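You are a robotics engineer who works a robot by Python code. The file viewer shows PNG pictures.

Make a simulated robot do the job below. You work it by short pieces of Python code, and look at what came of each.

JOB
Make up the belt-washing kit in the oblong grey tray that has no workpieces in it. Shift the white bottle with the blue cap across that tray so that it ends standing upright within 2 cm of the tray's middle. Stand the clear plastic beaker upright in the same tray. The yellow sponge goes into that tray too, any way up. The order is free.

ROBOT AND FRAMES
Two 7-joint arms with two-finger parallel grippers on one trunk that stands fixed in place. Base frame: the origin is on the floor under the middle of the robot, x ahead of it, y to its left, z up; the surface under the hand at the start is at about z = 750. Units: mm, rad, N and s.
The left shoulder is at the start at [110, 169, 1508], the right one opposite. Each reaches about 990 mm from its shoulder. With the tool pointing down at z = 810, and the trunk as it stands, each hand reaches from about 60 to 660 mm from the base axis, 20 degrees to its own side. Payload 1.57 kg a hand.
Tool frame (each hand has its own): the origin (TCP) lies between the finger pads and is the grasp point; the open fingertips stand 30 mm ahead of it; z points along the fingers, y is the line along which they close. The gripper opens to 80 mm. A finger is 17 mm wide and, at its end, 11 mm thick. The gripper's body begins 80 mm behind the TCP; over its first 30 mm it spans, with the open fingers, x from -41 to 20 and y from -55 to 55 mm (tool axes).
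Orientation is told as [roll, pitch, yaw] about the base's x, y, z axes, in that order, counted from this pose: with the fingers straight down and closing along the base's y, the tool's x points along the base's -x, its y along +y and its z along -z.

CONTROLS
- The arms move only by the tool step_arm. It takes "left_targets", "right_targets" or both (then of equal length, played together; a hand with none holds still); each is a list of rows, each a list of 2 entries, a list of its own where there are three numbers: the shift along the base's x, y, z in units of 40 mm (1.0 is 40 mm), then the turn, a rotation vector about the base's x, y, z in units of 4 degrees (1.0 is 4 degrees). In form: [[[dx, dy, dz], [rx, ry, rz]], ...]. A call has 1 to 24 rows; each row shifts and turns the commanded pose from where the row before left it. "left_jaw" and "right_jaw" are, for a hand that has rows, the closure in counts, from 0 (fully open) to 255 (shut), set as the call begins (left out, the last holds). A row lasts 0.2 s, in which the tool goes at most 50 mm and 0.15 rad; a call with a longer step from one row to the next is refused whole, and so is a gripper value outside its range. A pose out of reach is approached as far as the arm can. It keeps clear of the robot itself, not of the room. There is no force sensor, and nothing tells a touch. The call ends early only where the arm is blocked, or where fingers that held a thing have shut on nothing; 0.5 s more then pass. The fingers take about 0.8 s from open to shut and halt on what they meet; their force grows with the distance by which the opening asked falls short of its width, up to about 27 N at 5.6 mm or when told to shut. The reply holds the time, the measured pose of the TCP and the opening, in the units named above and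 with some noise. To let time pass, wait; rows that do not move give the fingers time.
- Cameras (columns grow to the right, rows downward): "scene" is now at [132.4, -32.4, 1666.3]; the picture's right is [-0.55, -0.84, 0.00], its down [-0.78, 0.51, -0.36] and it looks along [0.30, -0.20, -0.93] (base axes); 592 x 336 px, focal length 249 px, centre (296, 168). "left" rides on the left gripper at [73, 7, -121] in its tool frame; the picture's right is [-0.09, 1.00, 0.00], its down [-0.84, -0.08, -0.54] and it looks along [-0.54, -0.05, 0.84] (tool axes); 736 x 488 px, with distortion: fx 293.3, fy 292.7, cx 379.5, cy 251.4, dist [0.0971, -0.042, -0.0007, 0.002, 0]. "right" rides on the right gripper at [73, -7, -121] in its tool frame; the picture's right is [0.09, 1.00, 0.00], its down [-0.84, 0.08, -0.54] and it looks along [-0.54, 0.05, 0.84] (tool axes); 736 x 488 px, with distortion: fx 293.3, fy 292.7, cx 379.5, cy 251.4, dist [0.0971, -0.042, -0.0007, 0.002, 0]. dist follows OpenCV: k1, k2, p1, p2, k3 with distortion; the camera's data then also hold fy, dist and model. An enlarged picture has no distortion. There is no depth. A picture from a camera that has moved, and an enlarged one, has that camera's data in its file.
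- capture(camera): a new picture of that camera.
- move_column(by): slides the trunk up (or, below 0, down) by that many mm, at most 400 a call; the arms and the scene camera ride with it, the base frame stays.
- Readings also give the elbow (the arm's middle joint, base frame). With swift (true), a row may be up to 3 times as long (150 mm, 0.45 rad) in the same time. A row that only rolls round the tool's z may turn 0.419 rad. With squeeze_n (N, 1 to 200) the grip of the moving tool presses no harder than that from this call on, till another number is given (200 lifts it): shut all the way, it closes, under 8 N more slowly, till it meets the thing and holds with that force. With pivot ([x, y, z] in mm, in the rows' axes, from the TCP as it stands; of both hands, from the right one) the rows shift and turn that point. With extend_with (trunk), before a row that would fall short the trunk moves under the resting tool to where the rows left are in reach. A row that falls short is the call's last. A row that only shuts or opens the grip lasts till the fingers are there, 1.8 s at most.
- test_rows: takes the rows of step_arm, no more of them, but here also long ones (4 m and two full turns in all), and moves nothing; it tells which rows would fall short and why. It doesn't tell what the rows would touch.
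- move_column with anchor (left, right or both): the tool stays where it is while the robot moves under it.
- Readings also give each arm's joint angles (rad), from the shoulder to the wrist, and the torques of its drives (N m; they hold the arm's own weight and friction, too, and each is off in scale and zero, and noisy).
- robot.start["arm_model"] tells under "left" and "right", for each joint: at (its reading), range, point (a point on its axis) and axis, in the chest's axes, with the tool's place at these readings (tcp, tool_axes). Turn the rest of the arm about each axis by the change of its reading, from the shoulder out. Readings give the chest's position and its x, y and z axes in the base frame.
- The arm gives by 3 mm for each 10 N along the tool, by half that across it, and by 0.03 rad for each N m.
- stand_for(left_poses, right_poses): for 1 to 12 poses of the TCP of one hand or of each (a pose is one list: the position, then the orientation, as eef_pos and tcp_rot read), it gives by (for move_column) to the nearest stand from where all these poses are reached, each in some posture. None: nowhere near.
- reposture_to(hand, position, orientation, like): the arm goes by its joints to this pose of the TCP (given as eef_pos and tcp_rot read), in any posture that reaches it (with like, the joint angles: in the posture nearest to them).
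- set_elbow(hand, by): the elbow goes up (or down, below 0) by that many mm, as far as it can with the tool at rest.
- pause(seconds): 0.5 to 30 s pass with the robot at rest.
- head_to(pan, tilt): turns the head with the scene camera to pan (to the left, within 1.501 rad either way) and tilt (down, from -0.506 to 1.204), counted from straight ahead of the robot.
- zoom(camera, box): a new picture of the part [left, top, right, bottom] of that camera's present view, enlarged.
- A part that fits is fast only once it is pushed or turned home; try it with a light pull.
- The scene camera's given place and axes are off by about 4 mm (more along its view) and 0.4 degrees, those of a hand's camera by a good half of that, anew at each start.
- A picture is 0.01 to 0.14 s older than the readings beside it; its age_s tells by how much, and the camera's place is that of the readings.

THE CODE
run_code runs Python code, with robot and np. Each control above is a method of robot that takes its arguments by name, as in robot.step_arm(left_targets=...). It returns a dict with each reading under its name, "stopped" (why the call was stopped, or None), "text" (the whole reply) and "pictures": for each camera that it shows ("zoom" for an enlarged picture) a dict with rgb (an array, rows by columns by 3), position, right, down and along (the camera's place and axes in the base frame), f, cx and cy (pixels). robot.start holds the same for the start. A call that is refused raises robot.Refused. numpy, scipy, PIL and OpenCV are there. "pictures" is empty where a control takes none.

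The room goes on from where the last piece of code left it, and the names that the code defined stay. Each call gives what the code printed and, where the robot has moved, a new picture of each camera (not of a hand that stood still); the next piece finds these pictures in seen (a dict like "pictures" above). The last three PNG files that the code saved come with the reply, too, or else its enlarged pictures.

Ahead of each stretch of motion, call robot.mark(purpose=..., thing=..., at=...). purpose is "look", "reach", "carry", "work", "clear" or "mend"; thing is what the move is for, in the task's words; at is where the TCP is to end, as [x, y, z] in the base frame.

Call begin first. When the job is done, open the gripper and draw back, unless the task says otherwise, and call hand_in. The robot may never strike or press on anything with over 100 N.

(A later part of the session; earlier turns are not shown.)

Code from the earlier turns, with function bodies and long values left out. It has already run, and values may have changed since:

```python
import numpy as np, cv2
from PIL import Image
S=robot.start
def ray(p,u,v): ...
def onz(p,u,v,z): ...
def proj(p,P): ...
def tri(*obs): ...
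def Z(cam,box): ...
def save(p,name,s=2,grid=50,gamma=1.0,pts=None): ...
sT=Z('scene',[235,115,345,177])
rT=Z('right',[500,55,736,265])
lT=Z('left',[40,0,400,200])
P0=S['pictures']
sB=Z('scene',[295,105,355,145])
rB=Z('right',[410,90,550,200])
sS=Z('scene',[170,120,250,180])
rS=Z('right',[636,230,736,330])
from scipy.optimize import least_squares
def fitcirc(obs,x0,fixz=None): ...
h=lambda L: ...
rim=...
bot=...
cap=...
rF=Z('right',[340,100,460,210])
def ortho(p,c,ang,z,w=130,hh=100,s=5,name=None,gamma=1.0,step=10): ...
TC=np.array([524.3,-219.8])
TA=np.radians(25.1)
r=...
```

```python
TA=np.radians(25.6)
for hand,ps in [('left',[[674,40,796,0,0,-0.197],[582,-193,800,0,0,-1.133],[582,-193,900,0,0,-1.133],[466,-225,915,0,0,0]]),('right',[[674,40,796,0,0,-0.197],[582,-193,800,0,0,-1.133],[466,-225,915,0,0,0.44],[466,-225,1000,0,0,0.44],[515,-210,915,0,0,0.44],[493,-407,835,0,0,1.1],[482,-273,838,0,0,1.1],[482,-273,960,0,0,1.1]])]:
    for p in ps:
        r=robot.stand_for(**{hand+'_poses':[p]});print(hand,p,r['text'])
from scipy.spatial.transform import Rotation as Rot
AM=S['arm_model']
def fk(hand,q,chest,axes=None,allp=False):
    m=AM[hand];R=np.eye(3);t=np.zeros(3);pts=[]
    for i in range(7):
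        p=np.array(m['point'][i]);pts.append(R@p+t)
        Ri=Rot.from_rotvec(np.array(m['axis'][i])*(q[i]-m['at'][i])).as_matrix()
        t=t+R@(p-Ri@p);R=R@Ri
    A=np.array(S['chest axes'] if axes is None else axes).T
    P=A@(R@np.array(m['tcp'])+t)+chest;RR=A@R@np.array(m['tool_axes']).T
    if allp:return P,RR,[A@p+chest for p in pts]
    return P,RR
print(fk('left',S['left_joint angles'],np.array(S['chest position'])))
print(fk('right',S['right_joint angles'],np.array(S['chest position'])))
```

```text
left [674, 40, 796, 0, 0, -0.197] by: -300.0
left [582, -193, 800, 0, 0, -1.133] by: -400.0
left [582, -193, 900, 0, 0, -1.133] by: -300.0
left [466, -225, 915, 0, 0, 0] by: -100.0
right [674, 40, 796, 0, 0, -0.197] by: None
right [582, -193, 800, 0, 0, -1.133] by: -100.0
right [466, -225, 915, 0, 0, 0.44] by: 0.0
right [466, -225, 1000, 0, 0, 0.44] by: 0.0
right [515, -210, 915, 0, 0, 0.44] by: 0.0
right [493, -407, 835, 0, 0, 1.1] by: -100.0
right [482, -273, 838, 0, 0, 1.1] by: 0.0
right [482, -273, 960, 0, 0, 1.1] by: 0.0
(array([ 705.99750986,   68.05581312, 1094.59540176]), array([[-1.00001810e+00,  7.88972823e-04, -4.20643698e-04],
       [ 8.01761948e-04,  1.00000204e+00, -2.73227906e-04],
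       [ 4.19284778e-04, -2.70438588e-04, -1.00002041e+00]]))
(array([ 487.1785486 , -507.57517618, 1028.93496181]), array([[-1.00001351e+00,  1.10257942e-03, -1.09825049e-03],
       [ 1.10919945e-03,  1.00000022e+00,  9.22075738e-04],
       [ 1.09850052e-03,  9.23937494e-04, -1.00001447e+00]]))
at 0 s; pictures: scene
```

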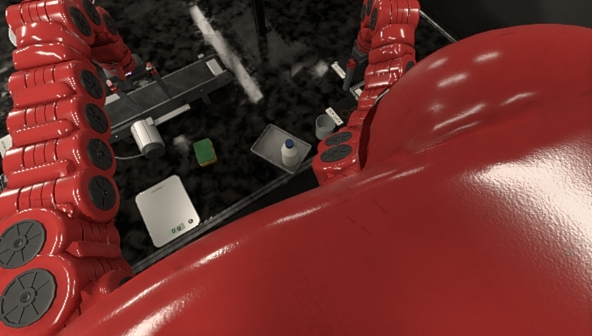

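```python
R0=np.diag([-1.,1,-1])
def RT(rpy): return Rot.from_euler('xyz',rpy).as_matrix()@R0
CH0=np.array(S['chest position'])
def ik(hand,P,rpy,dz,q0=None,n=1,seed=0):
    m=AM[hand];lo,hi=np.array(m['range']).T;Rt=RT(rpy) if np.ndim(rpy)==1 else rpy;ch=CH0+[0,0,dz]
    sc=np.linalg.norm(m['axis'],axis=1)
    rng=np.random.default_rng(seed);best=None
    for k in range(n):
        q=np.array(m['at'] if q0 is None else q0) if k==0 else rng.uniform(lo,hi)
        qs=np.clip(q,lo+1e-3,hi-1e-3)
        def res(q):
            p,R=fk(hand,q,ch)
            return np.r_[p-P,300*Rot.from_matrix(R@Rt.T).as_rotvec(),0.3*(q-qs)*sc]
        s=least_squares(res,qs,bounds=(lo,hi),max_nfev=60)
        e=np.linalg.norm(s.fun[:6])
        if best is None or e<best[0]:best=(e,s.x)
        if e<1:break
    return best
for hand,ps in [('left',[[674,40,798,0,0,-0.197],[582,-193,803,0,0,-1.124],[582,-193,880,0,0,-1.124],[466,-225,915,0,0,0],[493,-407,835,0,0,0]]),('right',[[491,-508,1025,0,0,0],[491,-508,900,0,0,0],[466,-225,915,0,0,0.44],[466,-225,970,0,0,0.44],[515,-210,915,0,0,0.44],[493,-407,835,0,0,1.1],[493,-407,900,0,0,1.1],[482,-273,838,0,0,1.1],[482,-273,960,0,0,1.1]])]:
    for p in ps:
        print(hand,p,[(dz,round(ik(hand,np.array(p[:3]),p[3:],dz)[0])) for dz in (0,-50,-100,-150,-200,-250,-300,-350,-400)])
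```

```text
left [674, 40, 798, 0, 0, -0.197] [(0, 48), (-50, 24), (-100, 5), (-150, 0), (-200, 0), (-250, 0), (-300, 0), (-350, 0), (-400, 0)]
left [582, -193, 803, 0, 0, -1.124] [(0, 57), (-50, 35), (-100, 16), (-150, 0), (-200, 0), (-250, 0), (-300, 0), (-350, 0), (-400, 0)]
left [582, -193, 880, 0, 0, -1.124] [(0, 24), (-50, 7), (-100, 0), (-150, 0), (-200, 0), (-250, 0), (-300, 0), (-350, 0), (-400, 4)]
left [466, -225, 915, 0, 0, 0] [(0, 0), (-50, 0), (-100, 0), (-150, 0), (-200, 0), (-250, 0), (-300, 0), (-350, 29), (-400, 69)]
left [493, -407, 835, 0, 0, 0] [(0, 116), (-50, 97), (-100, 82), (-150, 70), (-200, 62), (-250, 57), (-300, 55), (-350, 57), (-400, 63)]
right [491, -508, 1025, 0, 0, 0] [(0, 0), (-50, 0), (-100, 0), (-150, 0), (-200, 0), (-250, 4), (-300, 33), (-350, 74), (-400, 116)]
right [491, -508, 900, 0, 0, 0] [(0, 0), (-50, 0), (-100, 0), (-150, 1), (-200, 0), (-250, 0), (-300, 0), (-350, 0), (-400, 14)]
right [466, -225, 915, 0, 0, 0.44] [(0, 0), (-50, 0), (-100, 28), (-150, 55), (-200, 78), (-250, 98), (-300, 81), (-350, 95), (-400, 167)]
right [466, -225, 970, 0, 0, 0.44] [(0, 1), (-50, 31), (-100, 58), (-150, 80), (-200, 70), (-250, 81), (-300, 97), (-350, 170), (-400, 160)]
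right [515, -210, 915, 0, 0, 0.44] [(0, 0), (-50, 0), (-100, 27), (-150, 58), (-200, 86), (-250, 34), (-300, 43), (-350, 58), (-400, 92)]
right [493, -407, 835, 0, 0, 1.1] [(0, 0), (-50, 0), (-100, 0), (-150, 0), (-200, 35), (-250, 69), (-300, 99), (-350, 126), (-400, 151)]
right [493, -407, 900, 0, 0, 1.1] [(0, 0), (-50, 0), (-100, 10), (-150, 46), (-200, 78), (-250, 107), (-300, 134), (-350, 159), (-400, 183)]
right [482, -273, 838, 0, 0, 1.1] [(0, 0), (-50, 0), (-100, 0), (-150, 11), (-200, 42), (-250, 70), (-300, 94), (-350, 116), (-400, 138)]
right [482, -273, 960, 0, 0, 1.1] [(0, 0), (-50, 25), (-100, 55), (-150, 81), (-200, 104), (-250, 126), (-300, 149), (-350, 173), (-400, 198)]
at 0 s; pictures: none, as the robot has not moved
```

```python
def row(d,rv=(0,0,0)): return [[float(x)/40 for x in d],[float(np.degrees(x))/4 for x in rv]]
def test(hand,start,poses,dz=0):
    rows=[];p=np.array(start[:3],float);R=RT(start[3:])
    for q in poses:
        pn=np.array(q[:3],float)-[0,0,dz];Rn=RT(q[3:])
        rows.append(row(pn-p,Rot.from_matrix(Rn@R.T).as_rotvec()));p,R=pn,Rn
    return robot.test_rows(**{hand+'_targets':rows})['text']
L0=list(S['left_eef_pos'])+list(S['left_tcp_rot']);Rr0=list(S['right_eef_pos'])+list(S['right_tcp_rot'])
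for dz in (-150,-200,-250,-300,-350):
    print(dz,test('left',L0,[[674,40,850,0,0,-0.197],[674,40,795,0,0,-0.197],[674,40,850,0,0,-0.197],[582,-193,850,0,0,-1.124],[582,-193,800,0,0,-1.124],[582,-193,880,0,0,-1.124]],dz))
```

```text
-150 every row is in reach
-200 every row is in reach
-250 every row is in reach
-300 every row is in reach
-350 every row is in reach
at 0 s; pictures: scene
```

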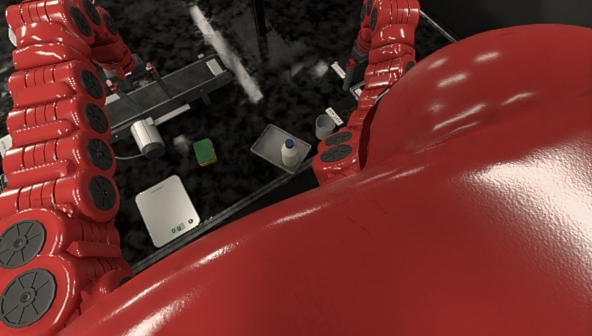

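```python
print('motor',tri((P0['scene'],153,152),(P0['left'],478,143)))
robot.mark(purpose='reach',thing='yellow sponge',at=[674,39,798])
r=robot.move_column(by=-180,anchor='right')
print(r['text']);last=r
l1=robot.capture(camera='left')['pictures']['left']
print(l1['position'],proj(l1,[[674,40,780],[583,-118,771],[640,-239,771]]))
```

```text
motor (array([735. , 189.8, 839.5]), [6.0, 6.0])
time_s: 1.0
left_eef_pos: [709.5, 68.8, 1085.0]
left_tcp_rot: [0.0, 0.002, -0.001]
left_grip_width: 79.8
left_joint angles: [0.208, 0.525, -0.255, 0.044, 0.002, -0.583, 0.302]
left_joint torques: [-0.01, 13.97, 0.36, 4.52, 0.19, -0.14, -0.05]
left_elbow: [521.2, 126.8, 1353.9]
right_eef_pos: [490.7, -507.8, 1025.6]
right_tcp_rot: [0.001, 0.004, 0.001]
right_grip_width: 79.8
right_joint angles: [-0.005, 0.257, 0.63, 0.253, 0.887, -0.688, -0.607]
right_joint torques: [0.15, 8.91, 6.89, 2.31, 0.06, -0.1, -0.03]
right_elbow: [329.3, -398.6, 1244.2]
right hand out of reach, approached as far as the arm can: row 1
trunk travel left (down, up): [-815.0, 75.0]
chest position: [4.8, -1.3, 1414.3]
chest axes: [[1.0, -0.0001, -0.0031], [0.0001, 1.0, 0.0009], [0.0031, -0.0009, 1.0]]
head pan, tilt: [-0.578, 1.201]
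[ 638.    74.1 1207.2] [[355.1551298   95.32459579]
 [204.94371245  14.12758318]
 [128.95807744  82.70749565]]
at 1 s; pictures: scene, left
```

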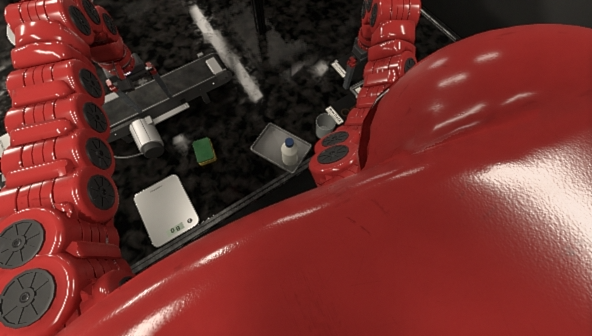

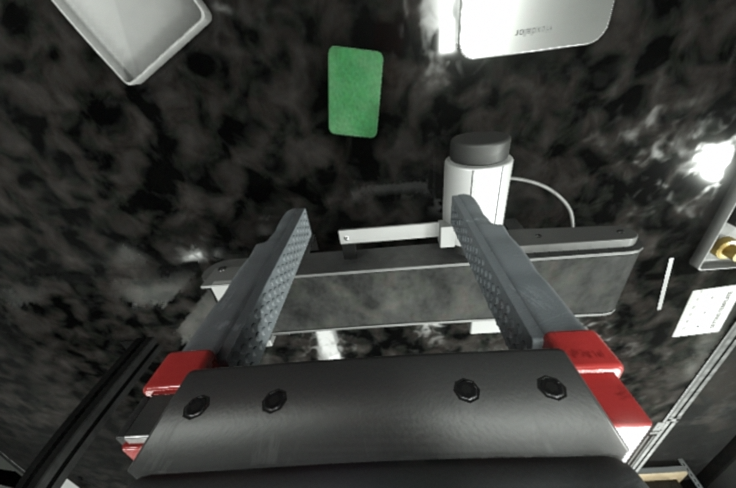

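```python
r=robot.move_column(by=-155)
print(r['text']);last=r
l1=robot.capture(camera='left')['pictures']['left']
print(l1['position'],proj(l1,[[674,40,780],[583,-118,771],[640,-239,771]]))
lS1=Z('left',[220,10,460,190]);save(lS1,'a.png')
```

```text
time_s: 3.5
left_eef_pos: [709.9, 67.7, 930.6]
left_tcp_rot: [0.0, 0.002, -0.001]
left_grip_width: 79.8
left_joint angles: [0.204, 0.524, -0.253, 0.045, 0.0, -0.585, 0.3]
left_joint torques: [-0.09, 15.55, 0.82, 2.24, 0.08, 0.0, 0.01]
left_elbow: [519.8, 127.4, 1199.2]
right_eef_pos: [490.8, -507.8, 872.5]
right_tcp_rot: [0.001, 0.004, -0.001]
right_grip_width: 79.8
right_joint angles: [0.005, 0.258, 0.621, 0.255, 0.876, -0.688, -0.607]
right_joint torques: [-0.13, 9.06, 7.14, 3.04, 0.02, -0.1, -0.06]
right_elbow: [331.4, -397.4, 1090.1]
trunk travel left (down, up): [-660.0, 230.0]
chest position: [3.9, -2.1, 1261.9]
chest axes: [[1.0, 0.0, -0.0029], [0.0, 1.0, 0.0009], [0.0029, -0.0009, 1.0]]
head pan, tilt: [-0.578, 1.201]
[ 637.    74.3 1052.5] [[343.05658526 116.08921731]
 [102.70006275  -7.11921237]
 [  7.20484544 100.49197855]]
at 4 s; pictures: scene, right, left, a.png
```

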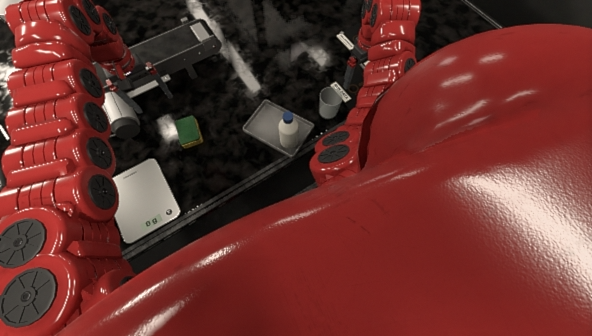

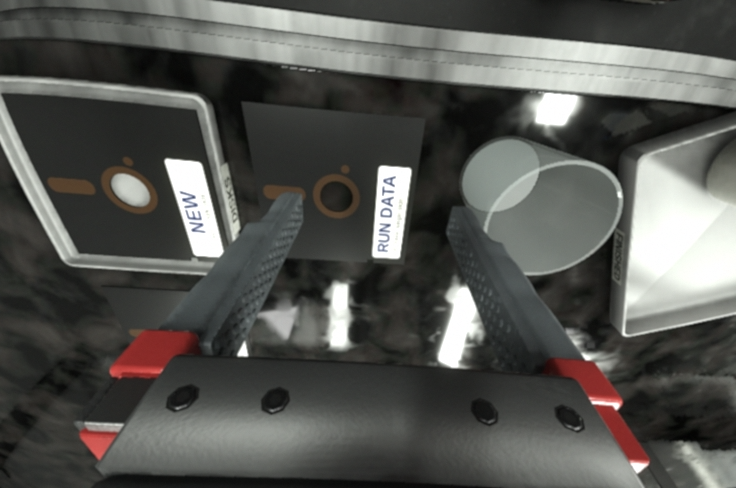

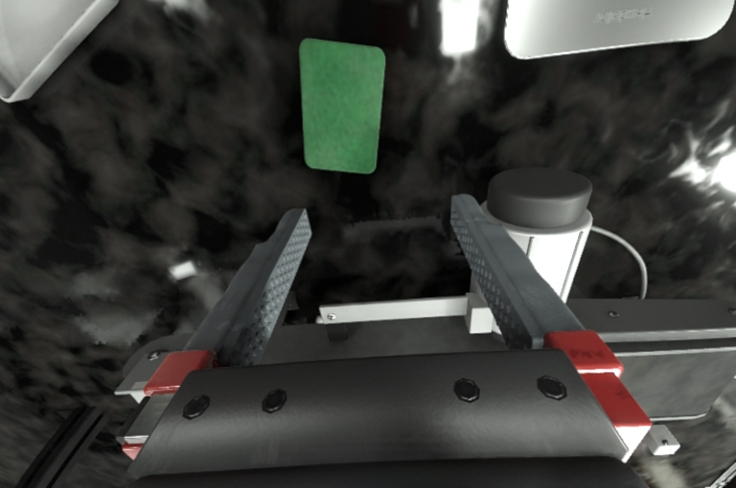

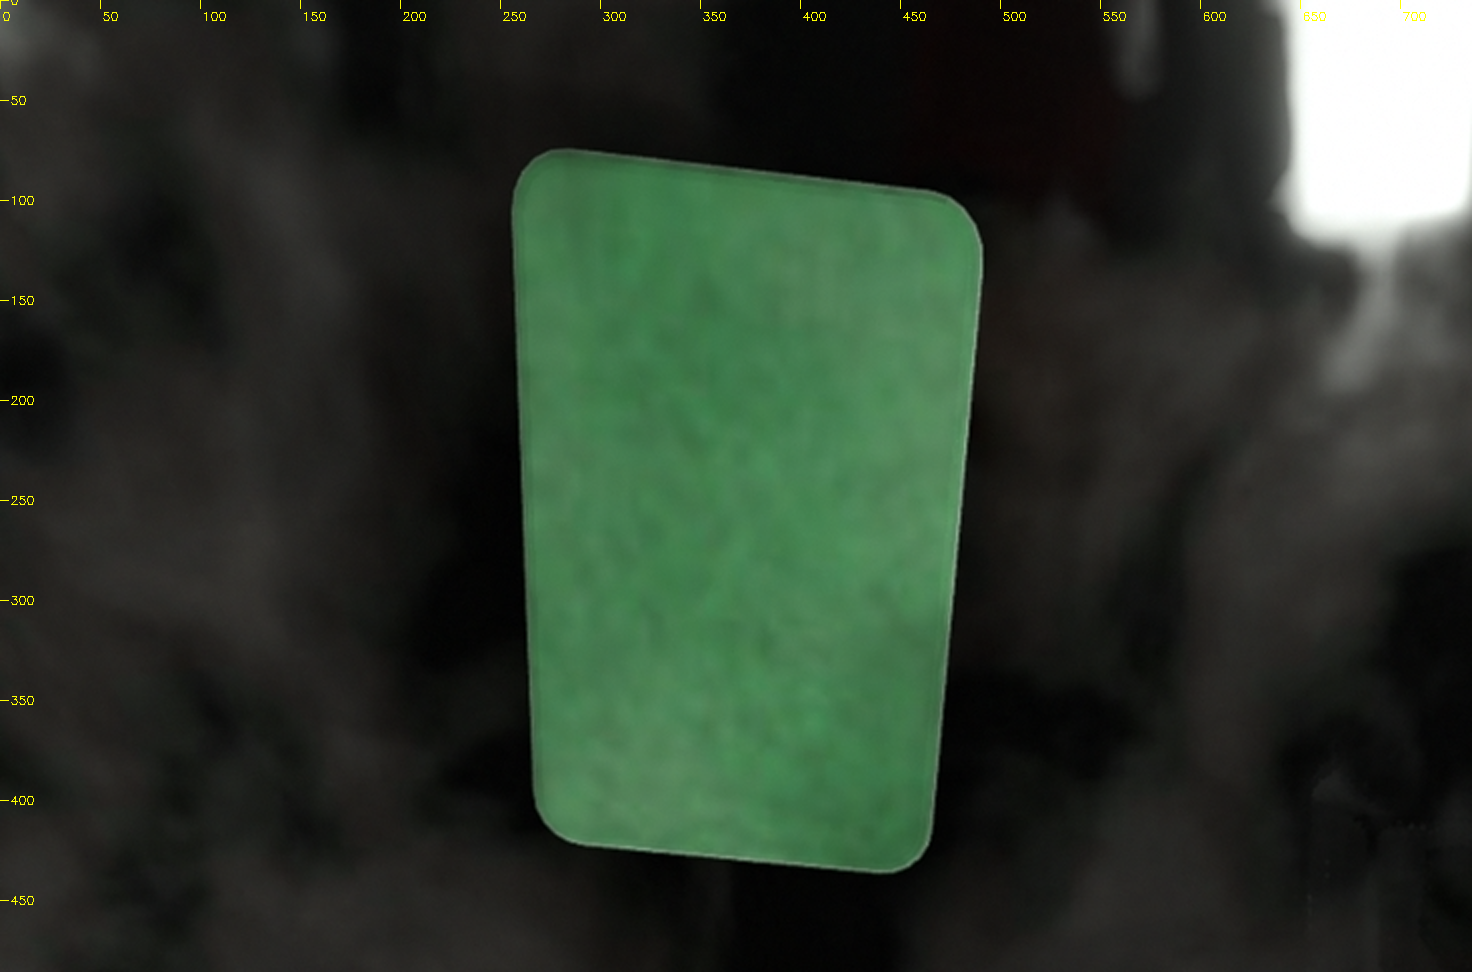

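```python
ps=[robot.capture(camera='left') for i in range(4)]
print([p['pictures']['left']['position'] for p in ps]); print(ps[0].keys())
def greenrect(p,z):
    im=p['rgb'].astype(float);g=im[...,1]-im[...,0]
    m=((g>22)&(im[...,1]>55)).astype(np.uint8)
    m=cv2.morphologyEx(m,cv2.MORPH_OPEN,np.ones((3,3)))
    c=max(cv2.findContours(m,cv2.RETR_EXTERNAL,cv2.CHAIN_APPROX_NONE)[0],key=cv2.contourArea)[:,0]+0.5
    P=np.array([onz(p,u,v,z)[:2] for u,v in c],np.float32)
    (cx,cy),(a,b),an=cv2.minAreaRect(P);return np.round([cx,cy,a,b,an],1)
for z in (776,780,784): print(z,greenrect(lT,z),greenrect(lS1,z))
sT1=Z('scene',[225,90,345,160]);rT1=Z('right',[560,90,736,350]);rB1=Z('right',[440,120,660,290]);sS1=Z('scene',[150,105,230,160]);rF1=Z('right',[290,130,450,270])
save(sT1,'a.png');save(rT1,'b.png');save(rF1,'c.png')
```

```text
[array([ 637. ,   74.3, 1052.5]), array([ 637. ,   74.3, 1052.5]), array([ 637. ,   74.3, 1052.5]), array([ 637. ,   74.3, 1052.5])]
dict_keys(['stopped', 'text', 'taken', 'pictures'])
776 [675.2  38.1  65.9  96.   79.3] [673.3  38.6  65.6  95.8  79.3]
780 [674.9  38.4  65.3  95.1  79.3] [672.8  39.1  64.6  94.5  79.3]
784 [674.5  38.8  64.7  94.2  79.3] [672.3  39.6  63.7  93.1  79.3]
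at 4 s; pictures: a.png, b.png, c.png
```

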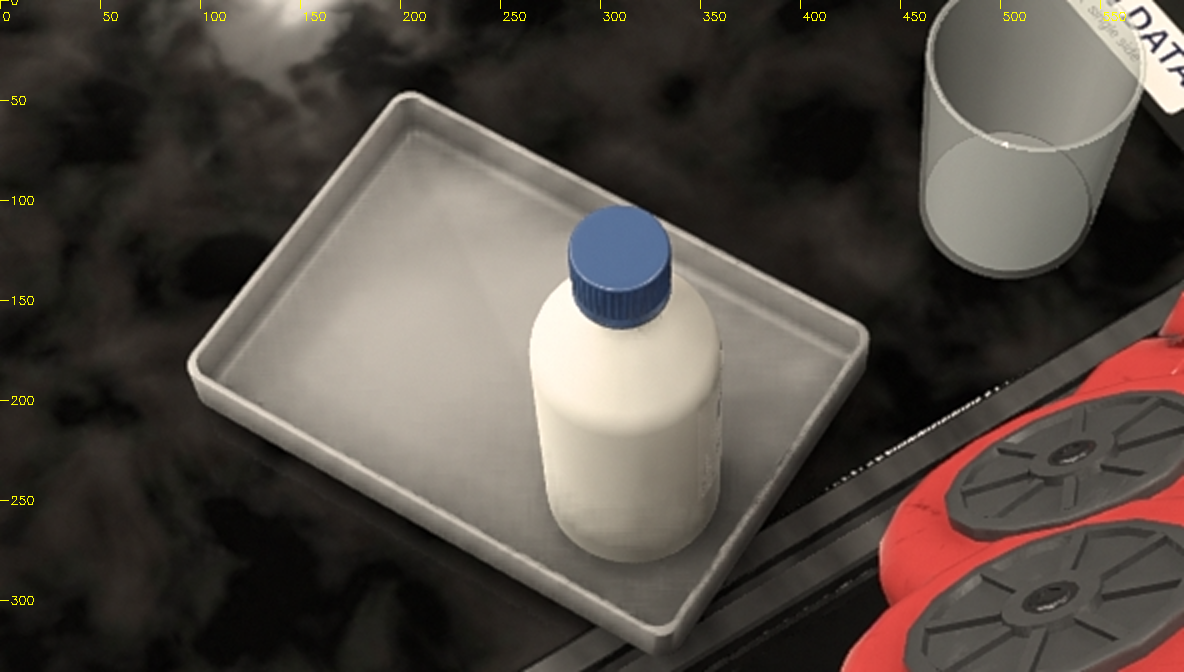

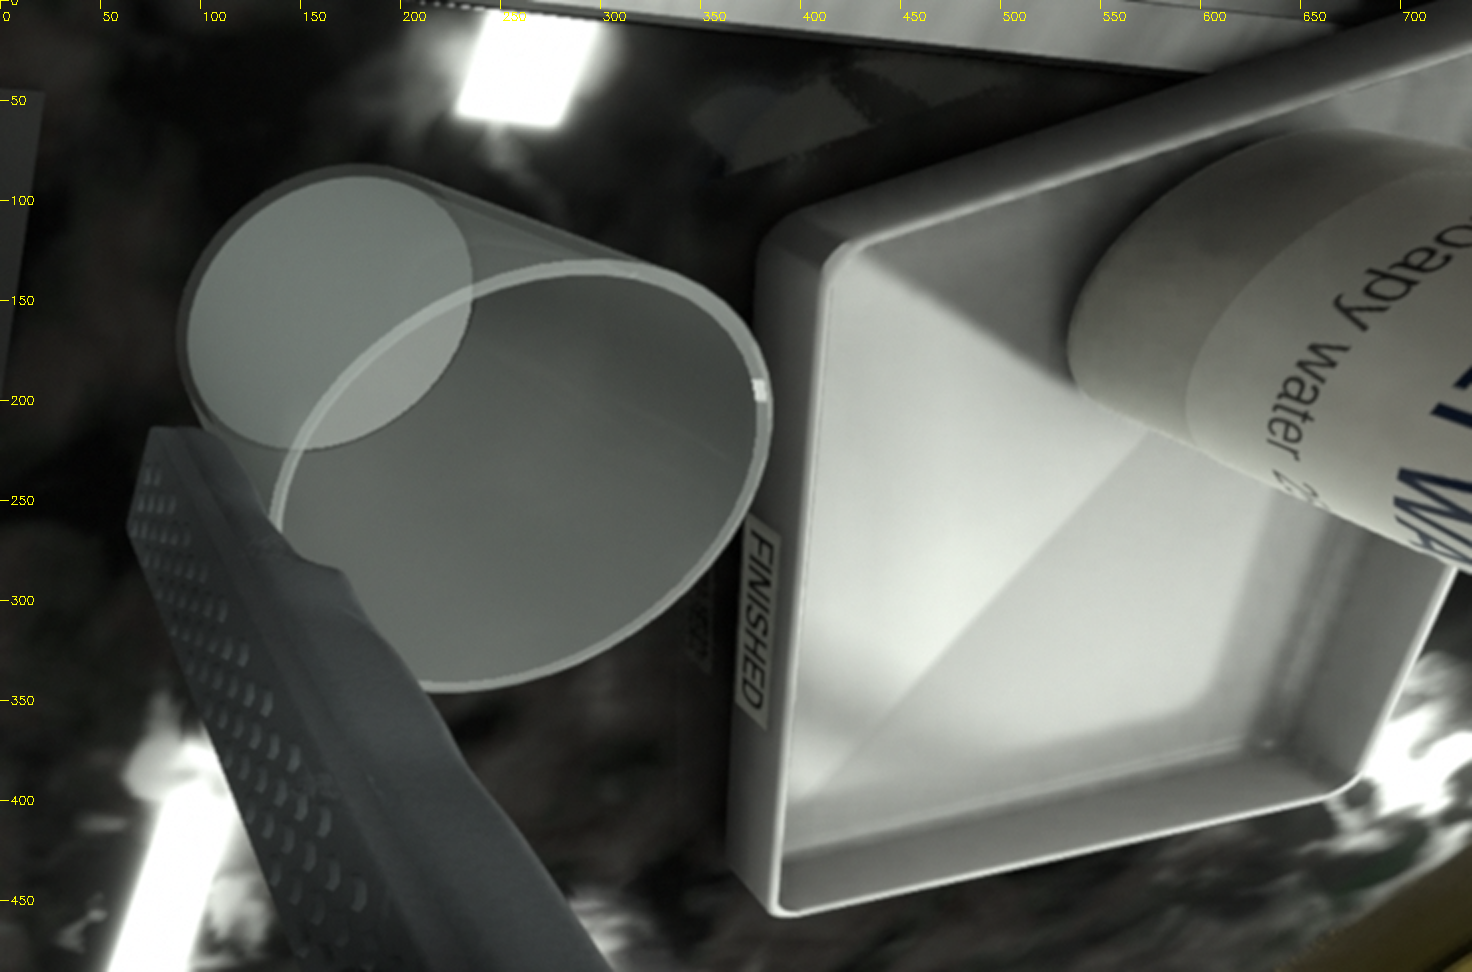

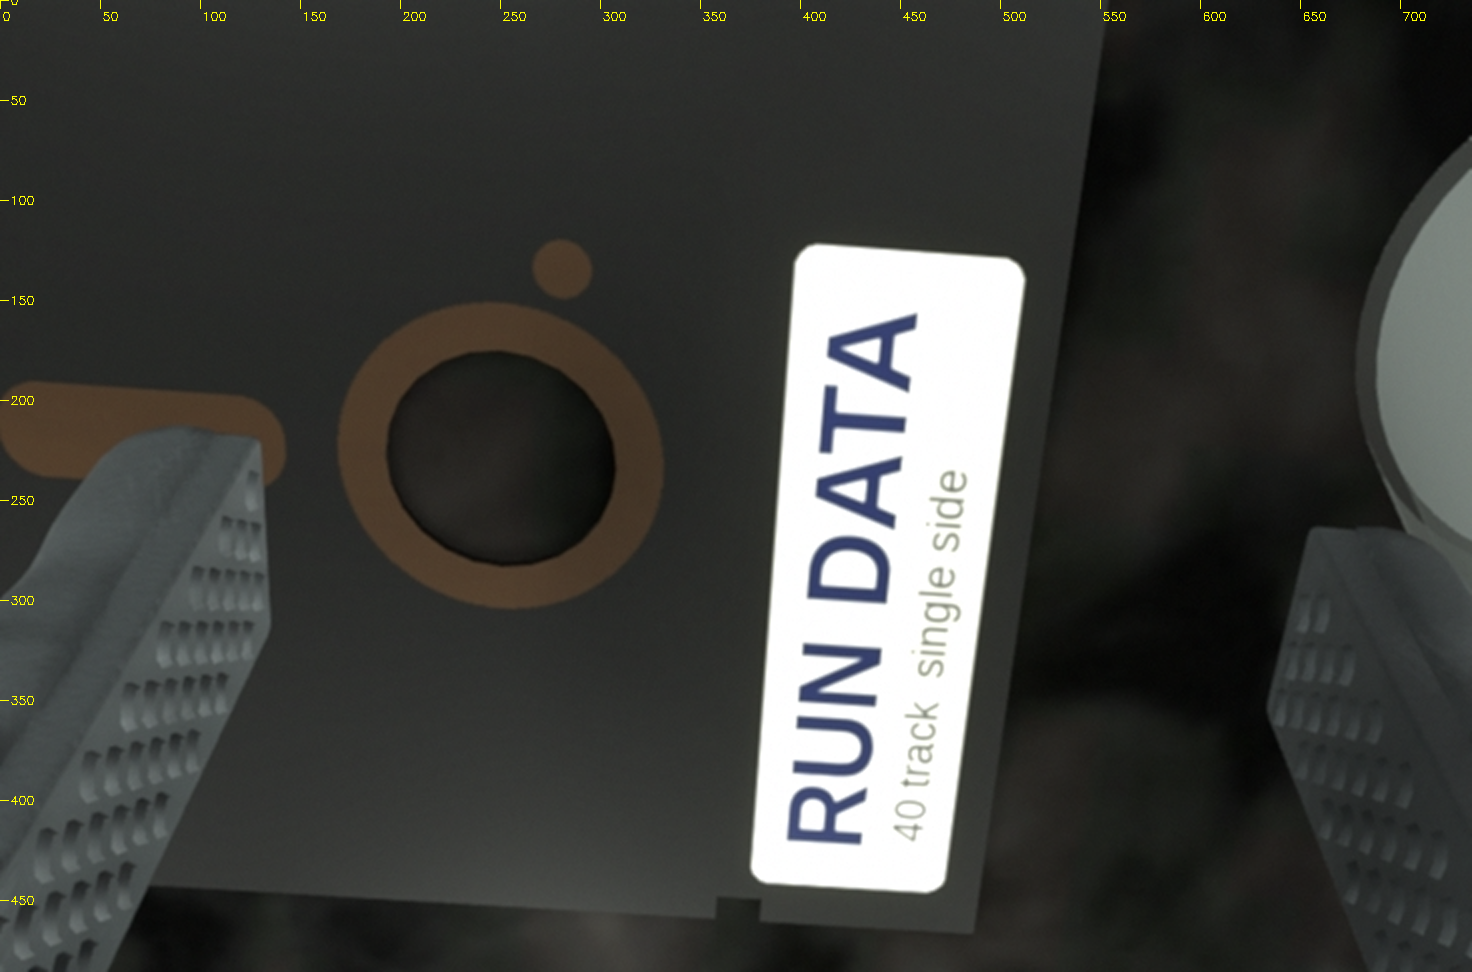

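```python
lF1=Z('left',[290,160,470,280]);save(lF1,'a.png')
lT1=Z('left',[0,0,200,130]);save(lT1,'b.png')
save(sS1,'c.png')
st1=last
```

```text
at 4 s; pictures: a.png, b.png, c.png
```

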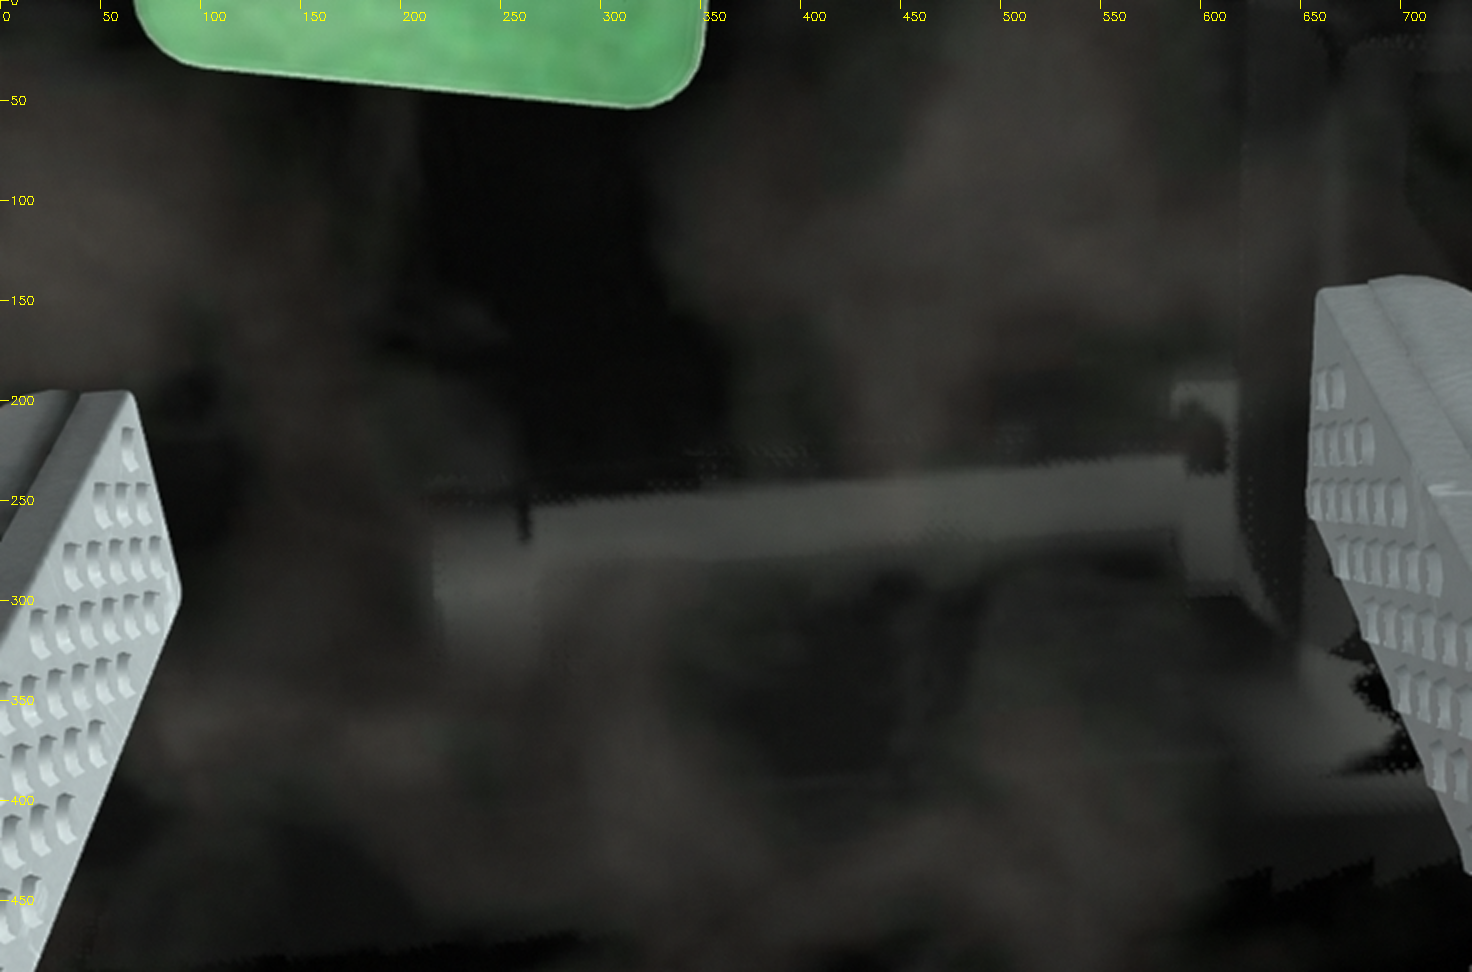

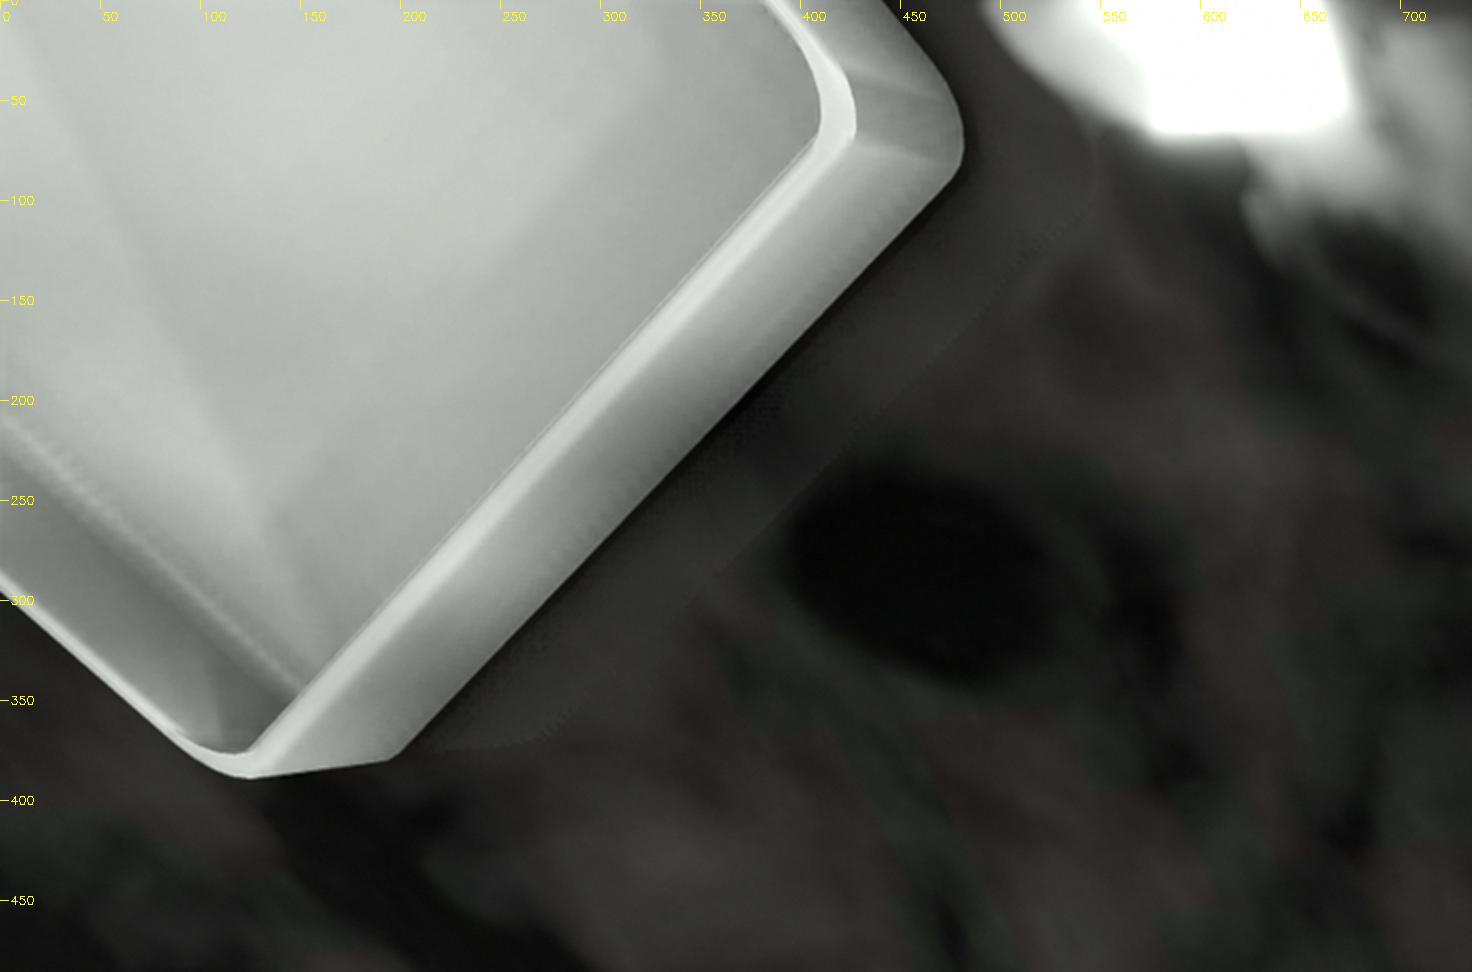

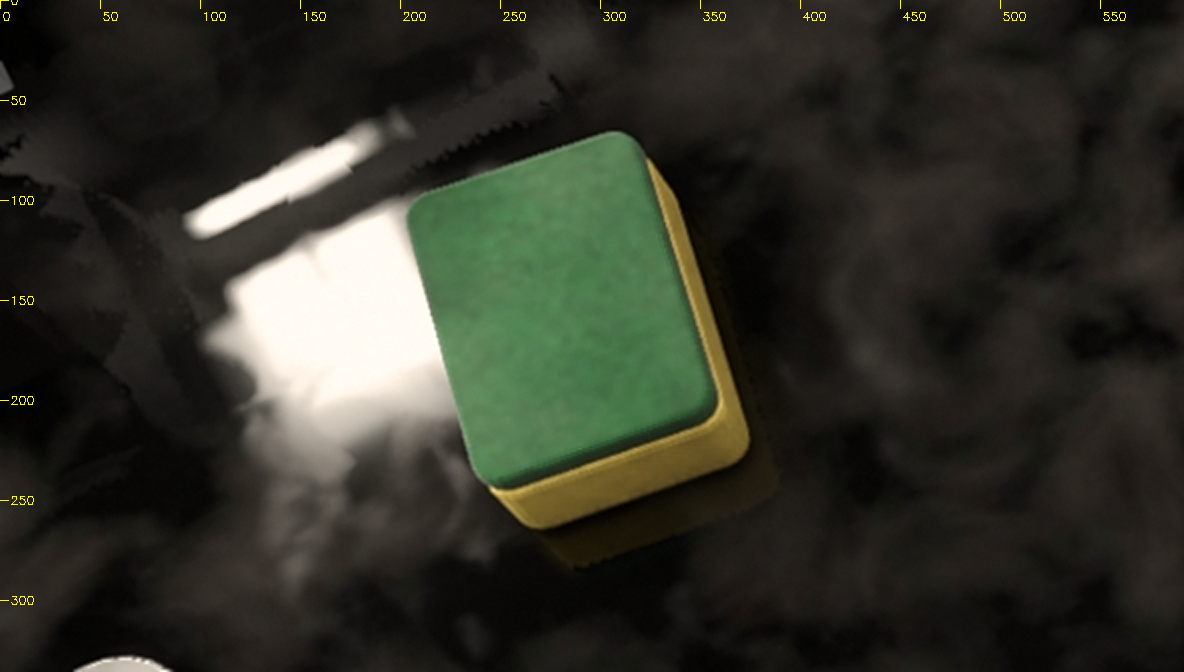

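```python
from scipy.ndimage import map_coordinates,gaussian_filter1d
def edge(p,P,n,rng=4.,pol=-1,minG=4):
    ts=np.arange(-rng-2,rng+2,0.1);Q=P+ts[:,None]*n;uv=proj(p,Q)
    H,W=p['rgb'].shape[:2]
    if uv.min()<1 or uv[:,0].max()>W-2 or uv[:,1].max()>H-2:return None
    g=p['rgb'].astype(float).mean(2)
    I=map_coordinates(g,[uv[:,1]-.5,uv[:,0]-.5],order=1)
    d=gaussian_filter1d(I,3,order=1)*10;d=np.abs(d) if pol==0 else d*pol
    k=20+np.argmax(d[20:-20])
    if d[k]<minG:return None
    return uv[k]
def side(c,ang,L,W,z,s,t):
    U=np.array([np.cos(ang),np.sin(ang),0]);V=np.array([-np.sin(ang),np.cos(ang),0]);C=np.array([c[0],c[1],z])
    n,al,d={'+u':(U,V,L/2),'-u':(-U,V,L/2),'+v':(V,U,W/2),'-v':(-V,U,W/2)}[s]
    return C+n*d+al*t,n
E=[] # (pic,shot,obj,side,level,uv)
def addE(p,shot,obj,s,lev,ts):
    for t in ts:
        if obj=='tray':P,n=side(TC,TA,200,140,771.5 if lev=='top' else 748,s,t)
        else:P,n=side((674,40),np.radians(-10.7),95,65,779 if lev=='top' else 749,s,t)
        uv=edge(p,P,n,minG=12)
        if uv is not None:E.append((p,shot,obj,s,lev,uv))
ls=np.linspace
for p,sh in ((sT,'s0'),(sT1,'s1')):
    addE(p,sh,'tray','+u','top',ls(-55,55,5));addE(p,sh,'tray','-v','top',[-80,-50,30,55,80]);addE(p,sh,'tray','+v','bot',ls(-55,80,5));addE(p,sh,'tray','-u','bot',ls(-55,-5,3))
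for p,sh in ((rT,'r0'),(rT1,'r1')):
    addE(p,sh,'tray','+u','top',ls(-55,45,5));addE(p,sh,'tray','+v','top',[35,50,70]);addE(p,sh,'tray','-v','bot',[-85,45,60,80]);addE(p,sh,'tray','-u','bot',ls(-55,-15,3))
for p,sh in ((lT,'l0'),(lT1,'l1')):
    addE(p,sh,'tray','-v','top',ls(-20,85,8));addE(p,sh,'tray','+u','bot',ls(-55,55,5));addE(p,sh,'tray','+v','bot',[60,70,80,88])
for p,sh in ((lT,'l0'),(lS1,'l1')):
    for s in ('+u','-u'):addE(p,sh,'sp',s,'top',[-18,0,18])
    for s in ('+v','-v'):addE(p,sh,'sp',s,'top',[-33,0,33])
for p,sh in ((sS,'s0'),(sS1,'s1')):
    addE(p,sh,'sp','+u','top',[-18,-5,5]);addE(p,sh,'sp','-u','bot',[-18,0,18]);addE(p,sh,'sp','-v','bot',[-30,0,30])
addE(sS,'s0','sp','+v','top',[-30,0,30])
addE(rS,'r0','sp','+u','top',[-18,0,18]);addE(rS,'r0','sp','-v','bot',[-30,0,30]);addE(rS,'r0','sp','+v','top',[10,20,33])
print(len(E))
CIR=[(sB,'s0','rim',rim[0][1]),(rB,'r0','rim',rim[1][1]),(rT1,'r1','rim',h([(590,259),(772,415),(450,692),(270,515),(675,600),(400,325)])),(sT1,'s1','rim',h([(926,55),(1037,153),(1146,60)])),
 (rB,'r0','base',h([(580,158),(322,430),(410,233)])),(rT1,'r1','base',h([(358,163),(177,340),(240,213)])),(sT1,'s1','base',h([(1010,279),(920,205),(946,255)])),
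 (sT,'s0','cap',cap[0][1]),(rT,'r0','cap',cap[1][1]),(sT1,'s1','cap',h([(620,205),(568,249),(671,249),(620,292)]))]
PT=[('h',sB,'s0',(466,72)),('h',rF,'r0',(146.7,219)),('h',rF1,'r1',(250.5,229.5)),('d',sB,'s0',(484,113)),('d',rF,'r0',(174.5,132)),('d',rF1,'r1',(281.2,134.5))]
FT=[(rF1,'right',[(130.5,219.5),(135.5,312.5),(655,263.5),(633.3,354)]),(lF1,'left',[(66,195.5),(91,299),(658.5,144),(653,255)])]
def corr(p,x):
    R=np.stack([p['right'],p['down'],p['along']],1);q=dict(p)
    q['position']=p['position']+R@x[:3];R2=R@Rot.from_rotvec(x[3:6]/1000).as_matrix()
    q['right'],q['down'],q['along']=R2.T;return q
shots=['s0','s1','r0','r1','l0','l1']
names=dict(zt=748,tx=524.3,ty=-219.8,ta=25.6,tL=200,tW=140,tz=771.5,sx=674,sy=40,sa=-10.7,sL=95,sW=65,sz=779,sb=749,bx=493,by=-407,br=37.4,bz=834,bb=32,cx=466,cy=-225,cz=907,cr=15,hx=522,hy=-543,dx=497,dy=-536,fw=8.5,fz=30)
keys=list(names)
def unpack(x):
    d=dict(zip(keys,x));k=len(keys);M={c:x[k+6*i:k+6*i+6] for i,c in enumerate('srl')};k+=18
    N={s:x[k+6*i:k+6*i+6] for i,s in enumerate(shots)};return d,M,N
def resBA(x):
    d,M,N=unpack(x);r=[];cache={}
    def C(p,sh):
        if id(p) not in cache:cache[id(p)]=corr(p,M[sh[0]]+N[sh])
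        return cache[id(p)]
    for p,sh,obj,s,lev,uv in E:
        if obj=='tray':P,n=side((d['tx'],d['ty']),np.radians(d['ta']),d['tL'],d['tW'],d['tz'] if lev=='top' else d['zt'],s,0)
        else:P,n=side((d['sx'],d['sy']),np.radians(d['sa']),d['sL'],d['sW'],d['sz'] if lev=='top' else d['sb'],s,0)
        r.append((onz(C(p,sh),*uv,P[2])-P)@n/(0.4 if obj=='tray' else 0.7))
    for p,sh,o,pts in CIR:
        cx,cy,z,rr={'rim':(d['bx'],d['by'],d['bz'],d['br']),'base':(d['bx'],d['by'],d['zt'],d['bb']),'cap':(d['cx'],d['cy'],d['cz'],d['cr'])}[o]
        for uv in pts:
            P=onz(C(p,sh),*uv,z);r.append((np.hypot(P[0]-cx,P[1]-cy)-rr)/0.6)
    for o,p,sh,uv in PT:
        r+=list((onz(C(p,sh),*uv,d['zt']+1.6)[:2]-[d[o+'x'],d[o+'y']])/0.5)
    for p,hd,pts in FT:
        R=RT(st1[hd+'_tcp_rot']);T=np.array(st1[hd+'_eef_pos']);q=C(p,hd[0]+'1')
        for uv,(a,b) in zip(pts,[(1,-1),(-1,-1),(1,1),(-1,1)]):
            P=T+R@[a*d['fw'],b*39.9,d['fz']]
            r+=list((onz(q,*uv,P[2])-P)[:2]/0.6)
    for c in 'srl':
        k=1 if c=='s' else .55
        r+=list(M[c][:3]/(3*k))+list(M[c][3:]/(5*k))
    for s in shots:r+=list(N[s][:3]/0.5)+list(N[s][3:]/1.)
    r.append((d['fz']-30)/.5)
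    return np.array(r)
x0=np.r_[list(names.values()),np.zeros(18+36)]
sol=least_squares(resBA,x0,loss='soft_l1')
D,M,N=unpack(sol.x);sd=np.sqrt(np.diag(np.linalg.inv(sol.jac.T@sol.jac)))
print({k:(round(float(v),1),round(float(s),1)) for (k,v),s in zip(D.items(),sd)});print({k:v.round(1) for k,v in M.items()});print({k:v.round(1) for k,v in N.items()});print(np.sort(np.abs(sol.fun))[-10:].round(1),np.std(sol.fun))
```

```text
136
{'zt': (752.3, 1.3), 'tx': (524.5, 0.6), 'ty': (-220.8, 0.5), 'ta': (25.6, 0.1), 'tL': (199.4, 0.6), 'tW': (139.7, 0.6), 'tz': (770.7, 1.3), 'sx': (673.2, 0.7), 'sy': (39.5, 0.5), 'sa': (-10.8, 0.3), 'sL': (94.9, 0.7), 'sW': (65.0, 0.5), 'sz': (778.9, 2.0), 'sb': (750.0, 1.5), 'bx': (493.5, 0.6), 'by': (-406.4, 0.5), 'br': (37.0, 0.2), 'bz': (833.1, 1.2), 'bb': (32.9, 0.3), 'cx': (466.9, 0.7), 'cy': (-225.6, 0.7), 'cz': (904.3, 1.2), 'cr': (14.6, 0.2), 'hx': (520.3, 0.7), 'hy': (-540.1, 0.6), 'dx': (496.2, 0.7), 'dy': (-533.4, 0.6), 'fw': (8.1, 0.2), 'fz': (29.6, 0.7)}
{'s': array([-2. ,  4.4,  7.4,  5.2,  3.8, -2. ]), 'r': array([ 2.2, -0.5,  5.1, -0.3, -0.2,  0.4]), 'l': array([ 0.4, -0.5,  0.9,  1.6,  1. , -1.4])}
{'s0': array([-0.1,  0.2,  0. , -0.2, -0.1, -0.1]), 's1': array([ 0.1, -0.1,  0.1,  0.4,  0.3,  0.1]), 'r0': array([-0.1, -0.1,  0.2,  0.5, -0.7, -0. ]), 'r1': array([ 0.3,  0.1, -0.1, -0.6,  0.7,  0.1]), 'l0': array([ 0.1, -0.7, -0. ,  0.7,  0.5,  0.2]), 'l1': array([-0. ,  0.5,  0.1, -0.4, -0.3, -0.4])}
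[1.3 1.3 1.3 1.4 1.5 1.7 1.8 1.9 2.5 3.1] 0.5069276179825943
at 4 s; pictures: none, as the robot has not moved
```

```python
TC=np.array([524.5,-220.8]);U=np.array([np.cos(TA),np.sin(TA),0]);V=np.array([-np.sin(TA),np.cos(TA),0])
def T(u,v,z): return np.array([TC[0],TC[1],z])+u*U+v*V
def toT(P): d=np.array([P[0]-TC[0],P[1]-TC[1],0]);return np.round([d@U,d@V],1)
def plan(p0,rpy0,wps,rpy1,n=None,blend=30,vmax=36,rot=(0,1)):
    pts=[np.array(p0,float)]+[np.array(w,float) for w in wps];path=[pts[0]]
    for i in range(1,len(pts)-1):
        a,b,c=pts[i-1:i+2];la,lc=np.linalg.norm(b-a),np.linalg.norm(c-b)
        s=b+(a-b)/la*min(blend,la*.5);e=b+(c-b)/lc*min(blend,lc*.5)
        path+=[(1-t)**2*s+2*t*(1-t)*b+t*t*e for t in np.linspace(0,1,12)]
    path=np.array(path+[pts[-1]]);Ls=np.r_[0,np.cumsum(np.linalg.norm(np.diff(path,axis=0),axis=1))]
    rv=Rot.from_matrix(RT(rpy1)@RT(rpy0).T).as_rotvec()
    for k in range(n or 2,25):
        t=np.linspace(0,1,k+1);s=0.25*t+0.75*(1-np.cos(np.pi*t))/2
        P=np.stack([np.interp(s*Ls[-1],Ls,path[:,j]) for j in range(3)],1)
        a=np.clip((t-rot[0])/(rot[1]-rot[0]),0,1);a=0.5*a+0.5*(1-np.cos(np.pi*a))/2
        if np.linalg.norm(np.diff(P,axis=0),axis=1).max()<=vmax and np.diff(a).max()*np.linalg.norm(rv)<=0.135:break
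    return [row(d,rv*b) for d,b in zip(np.diff(P,axis=0),np.diff(a))]
def rowsto(hand,wps,rpy,**k): return plan(last[hand+'_eef_pos'],last[hand+'_tcp_rot'],wps,rpy,**k)
def show(r,hand):
    print('\n'.join(l for l in r['text'].split('\n') if not l.startswith(('right_' if hand=='left' else 'left_','chest axes','head'))),'\nstopped',r['stopped'])
def go(hand,wps,rpy,jaw=None,sq=None,**k):
    global last
    rows=rowsto(hand,wps,rpy,**k);a={hand+'_targets':rows}
    t=robot.test_rows(**a)['text']
    if 'every row is in reach' not in t: print('NOT RUN',t);return None
    if jaw is not None:a[hand+'_jaw']=jaw
    if sq is not None:a['squeeze_n']=sq
    last=robot.step_arm(**a);print(len(rows),'rows');show(last,hand);return last
def grip(hand,jaw,sq=None,n=1):
    global last
    a={hand+'_targets':[row([0,0,0])]*n,hand+'_jaw':jaw}
    if sq is not None:a['squeeze_n']=sq
    last=robot.step_arm(**a);show(last,hand);return last
def ZC(cam,box): return corr(Z(cam,box),M[cam[0]])
robot.mark(purpose='reach',thing='yellow sponge',at=[673,39.5,798.5])
go('left',[[673,39.5,855],[673,39.5,798.5]],[0,0,np.radians(-10.8)],rot=(0,.7),vmax=30)
lS2=ZC('left',[220,100,540,360]);save(lS2,'a.png',s=1)
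for z in (777,779,781):print(z,greenrect(lS2,z))
```

```text
7 rows
time_s: 6.2
left_eef_pos: [671.4, 41.2, 799.2]
left_tcp_rot: [0.0, 0.001, -0.186]
left_grip_width: 79.8
left_joint angles: [0.262, 0.494, -0.326, -0.049, -0.058, -0.433, 0.222]
left_joint torques: [0.04, 13.19, -0.25, 3.88, 0.23, -0.1, 0.01]
left_elbow: [503.2, 111.7, 1135.6]
left joints allow a turn about the tool's z of: [3.142, -2.967]
trunk travel left (down, up): [-660.0, 230.0]
chest position: [4.0, -2.1, 1261.8] 
stopped None
777 [673.9  38.3  65.3  96.2  79.4]
779 [672.9  38.6  64.4  94.8  79.4]
781 [671.8  38.9  63.5  93.5  79.4]
at 6 s; pictures: scene, left, a.png
```

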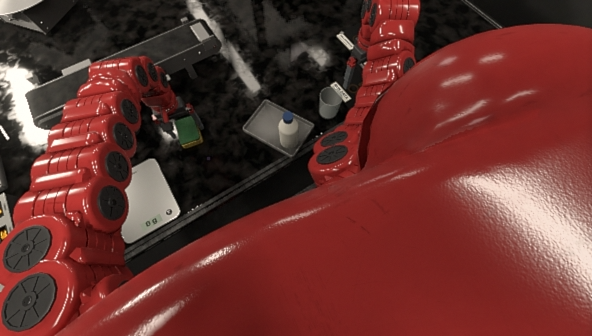

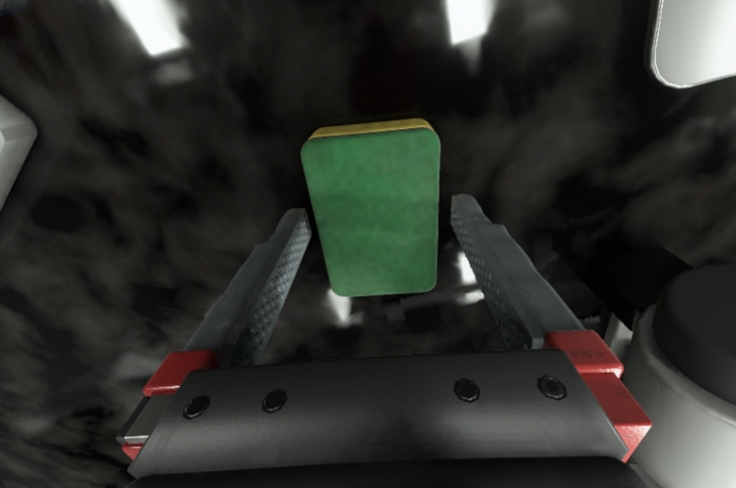

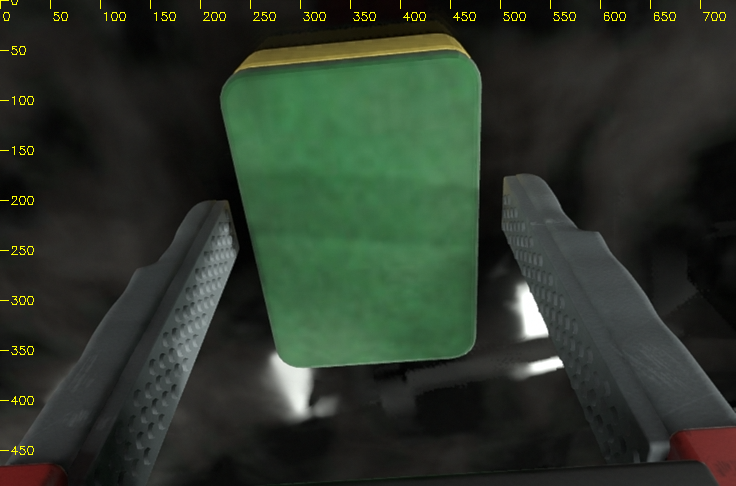

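```python
grip('left',255,sq=10)
lS3=ZC('left',[220,100,540,360])
for z in (777,779,781):print(z,greenrect(lS3,z))
tg=T(62,4,806);print(tg)
rows=rowsto('left',[[671,41,855],T(62,4,855),T(62,4,832)],[0,0,TA-np.pi/2],rot=(.1,.9),blend=35,vmax=40)
print(len(rows),robot.test_rows(left_targets=rows+[row([0,0,-30])])['text'])
```

```text
time_s: 11.3
left_eef_pos: [671.8, 41.8, 799.6]
left_tcp_rot: [0.001, -0.005, -0.183]
left_grip_width: 37.4
left_joint angles: [0.271, 0.496, -0.333, -0.051, -0.058, -0.431, 0.227]
left_joint torques: [-0.63, 10.27, -0.94, -0.71, 0.13, 0.08, -0.05]
left_elbow: [506.0, 111.2, 1138.1]
left joints allow a turn about the tool's z of: [3.142, -2.967]
trunk travel left (down, up): [-660.0, 230.0]
chest position: [3.7, -2.1, 1261.8] 
stopped None
777 [674.6  40.6  63.   98.5  79.8]
779 [673.5  40.9  62.1  97.1  79.8]
781 [672.5  41.2  61.2  95.7  79.8]
[ 578.68527364 -190.40335347  806.        ]
12 every row is in reach
at 11 s; pictures: scene, left, 057_zoom.png
```

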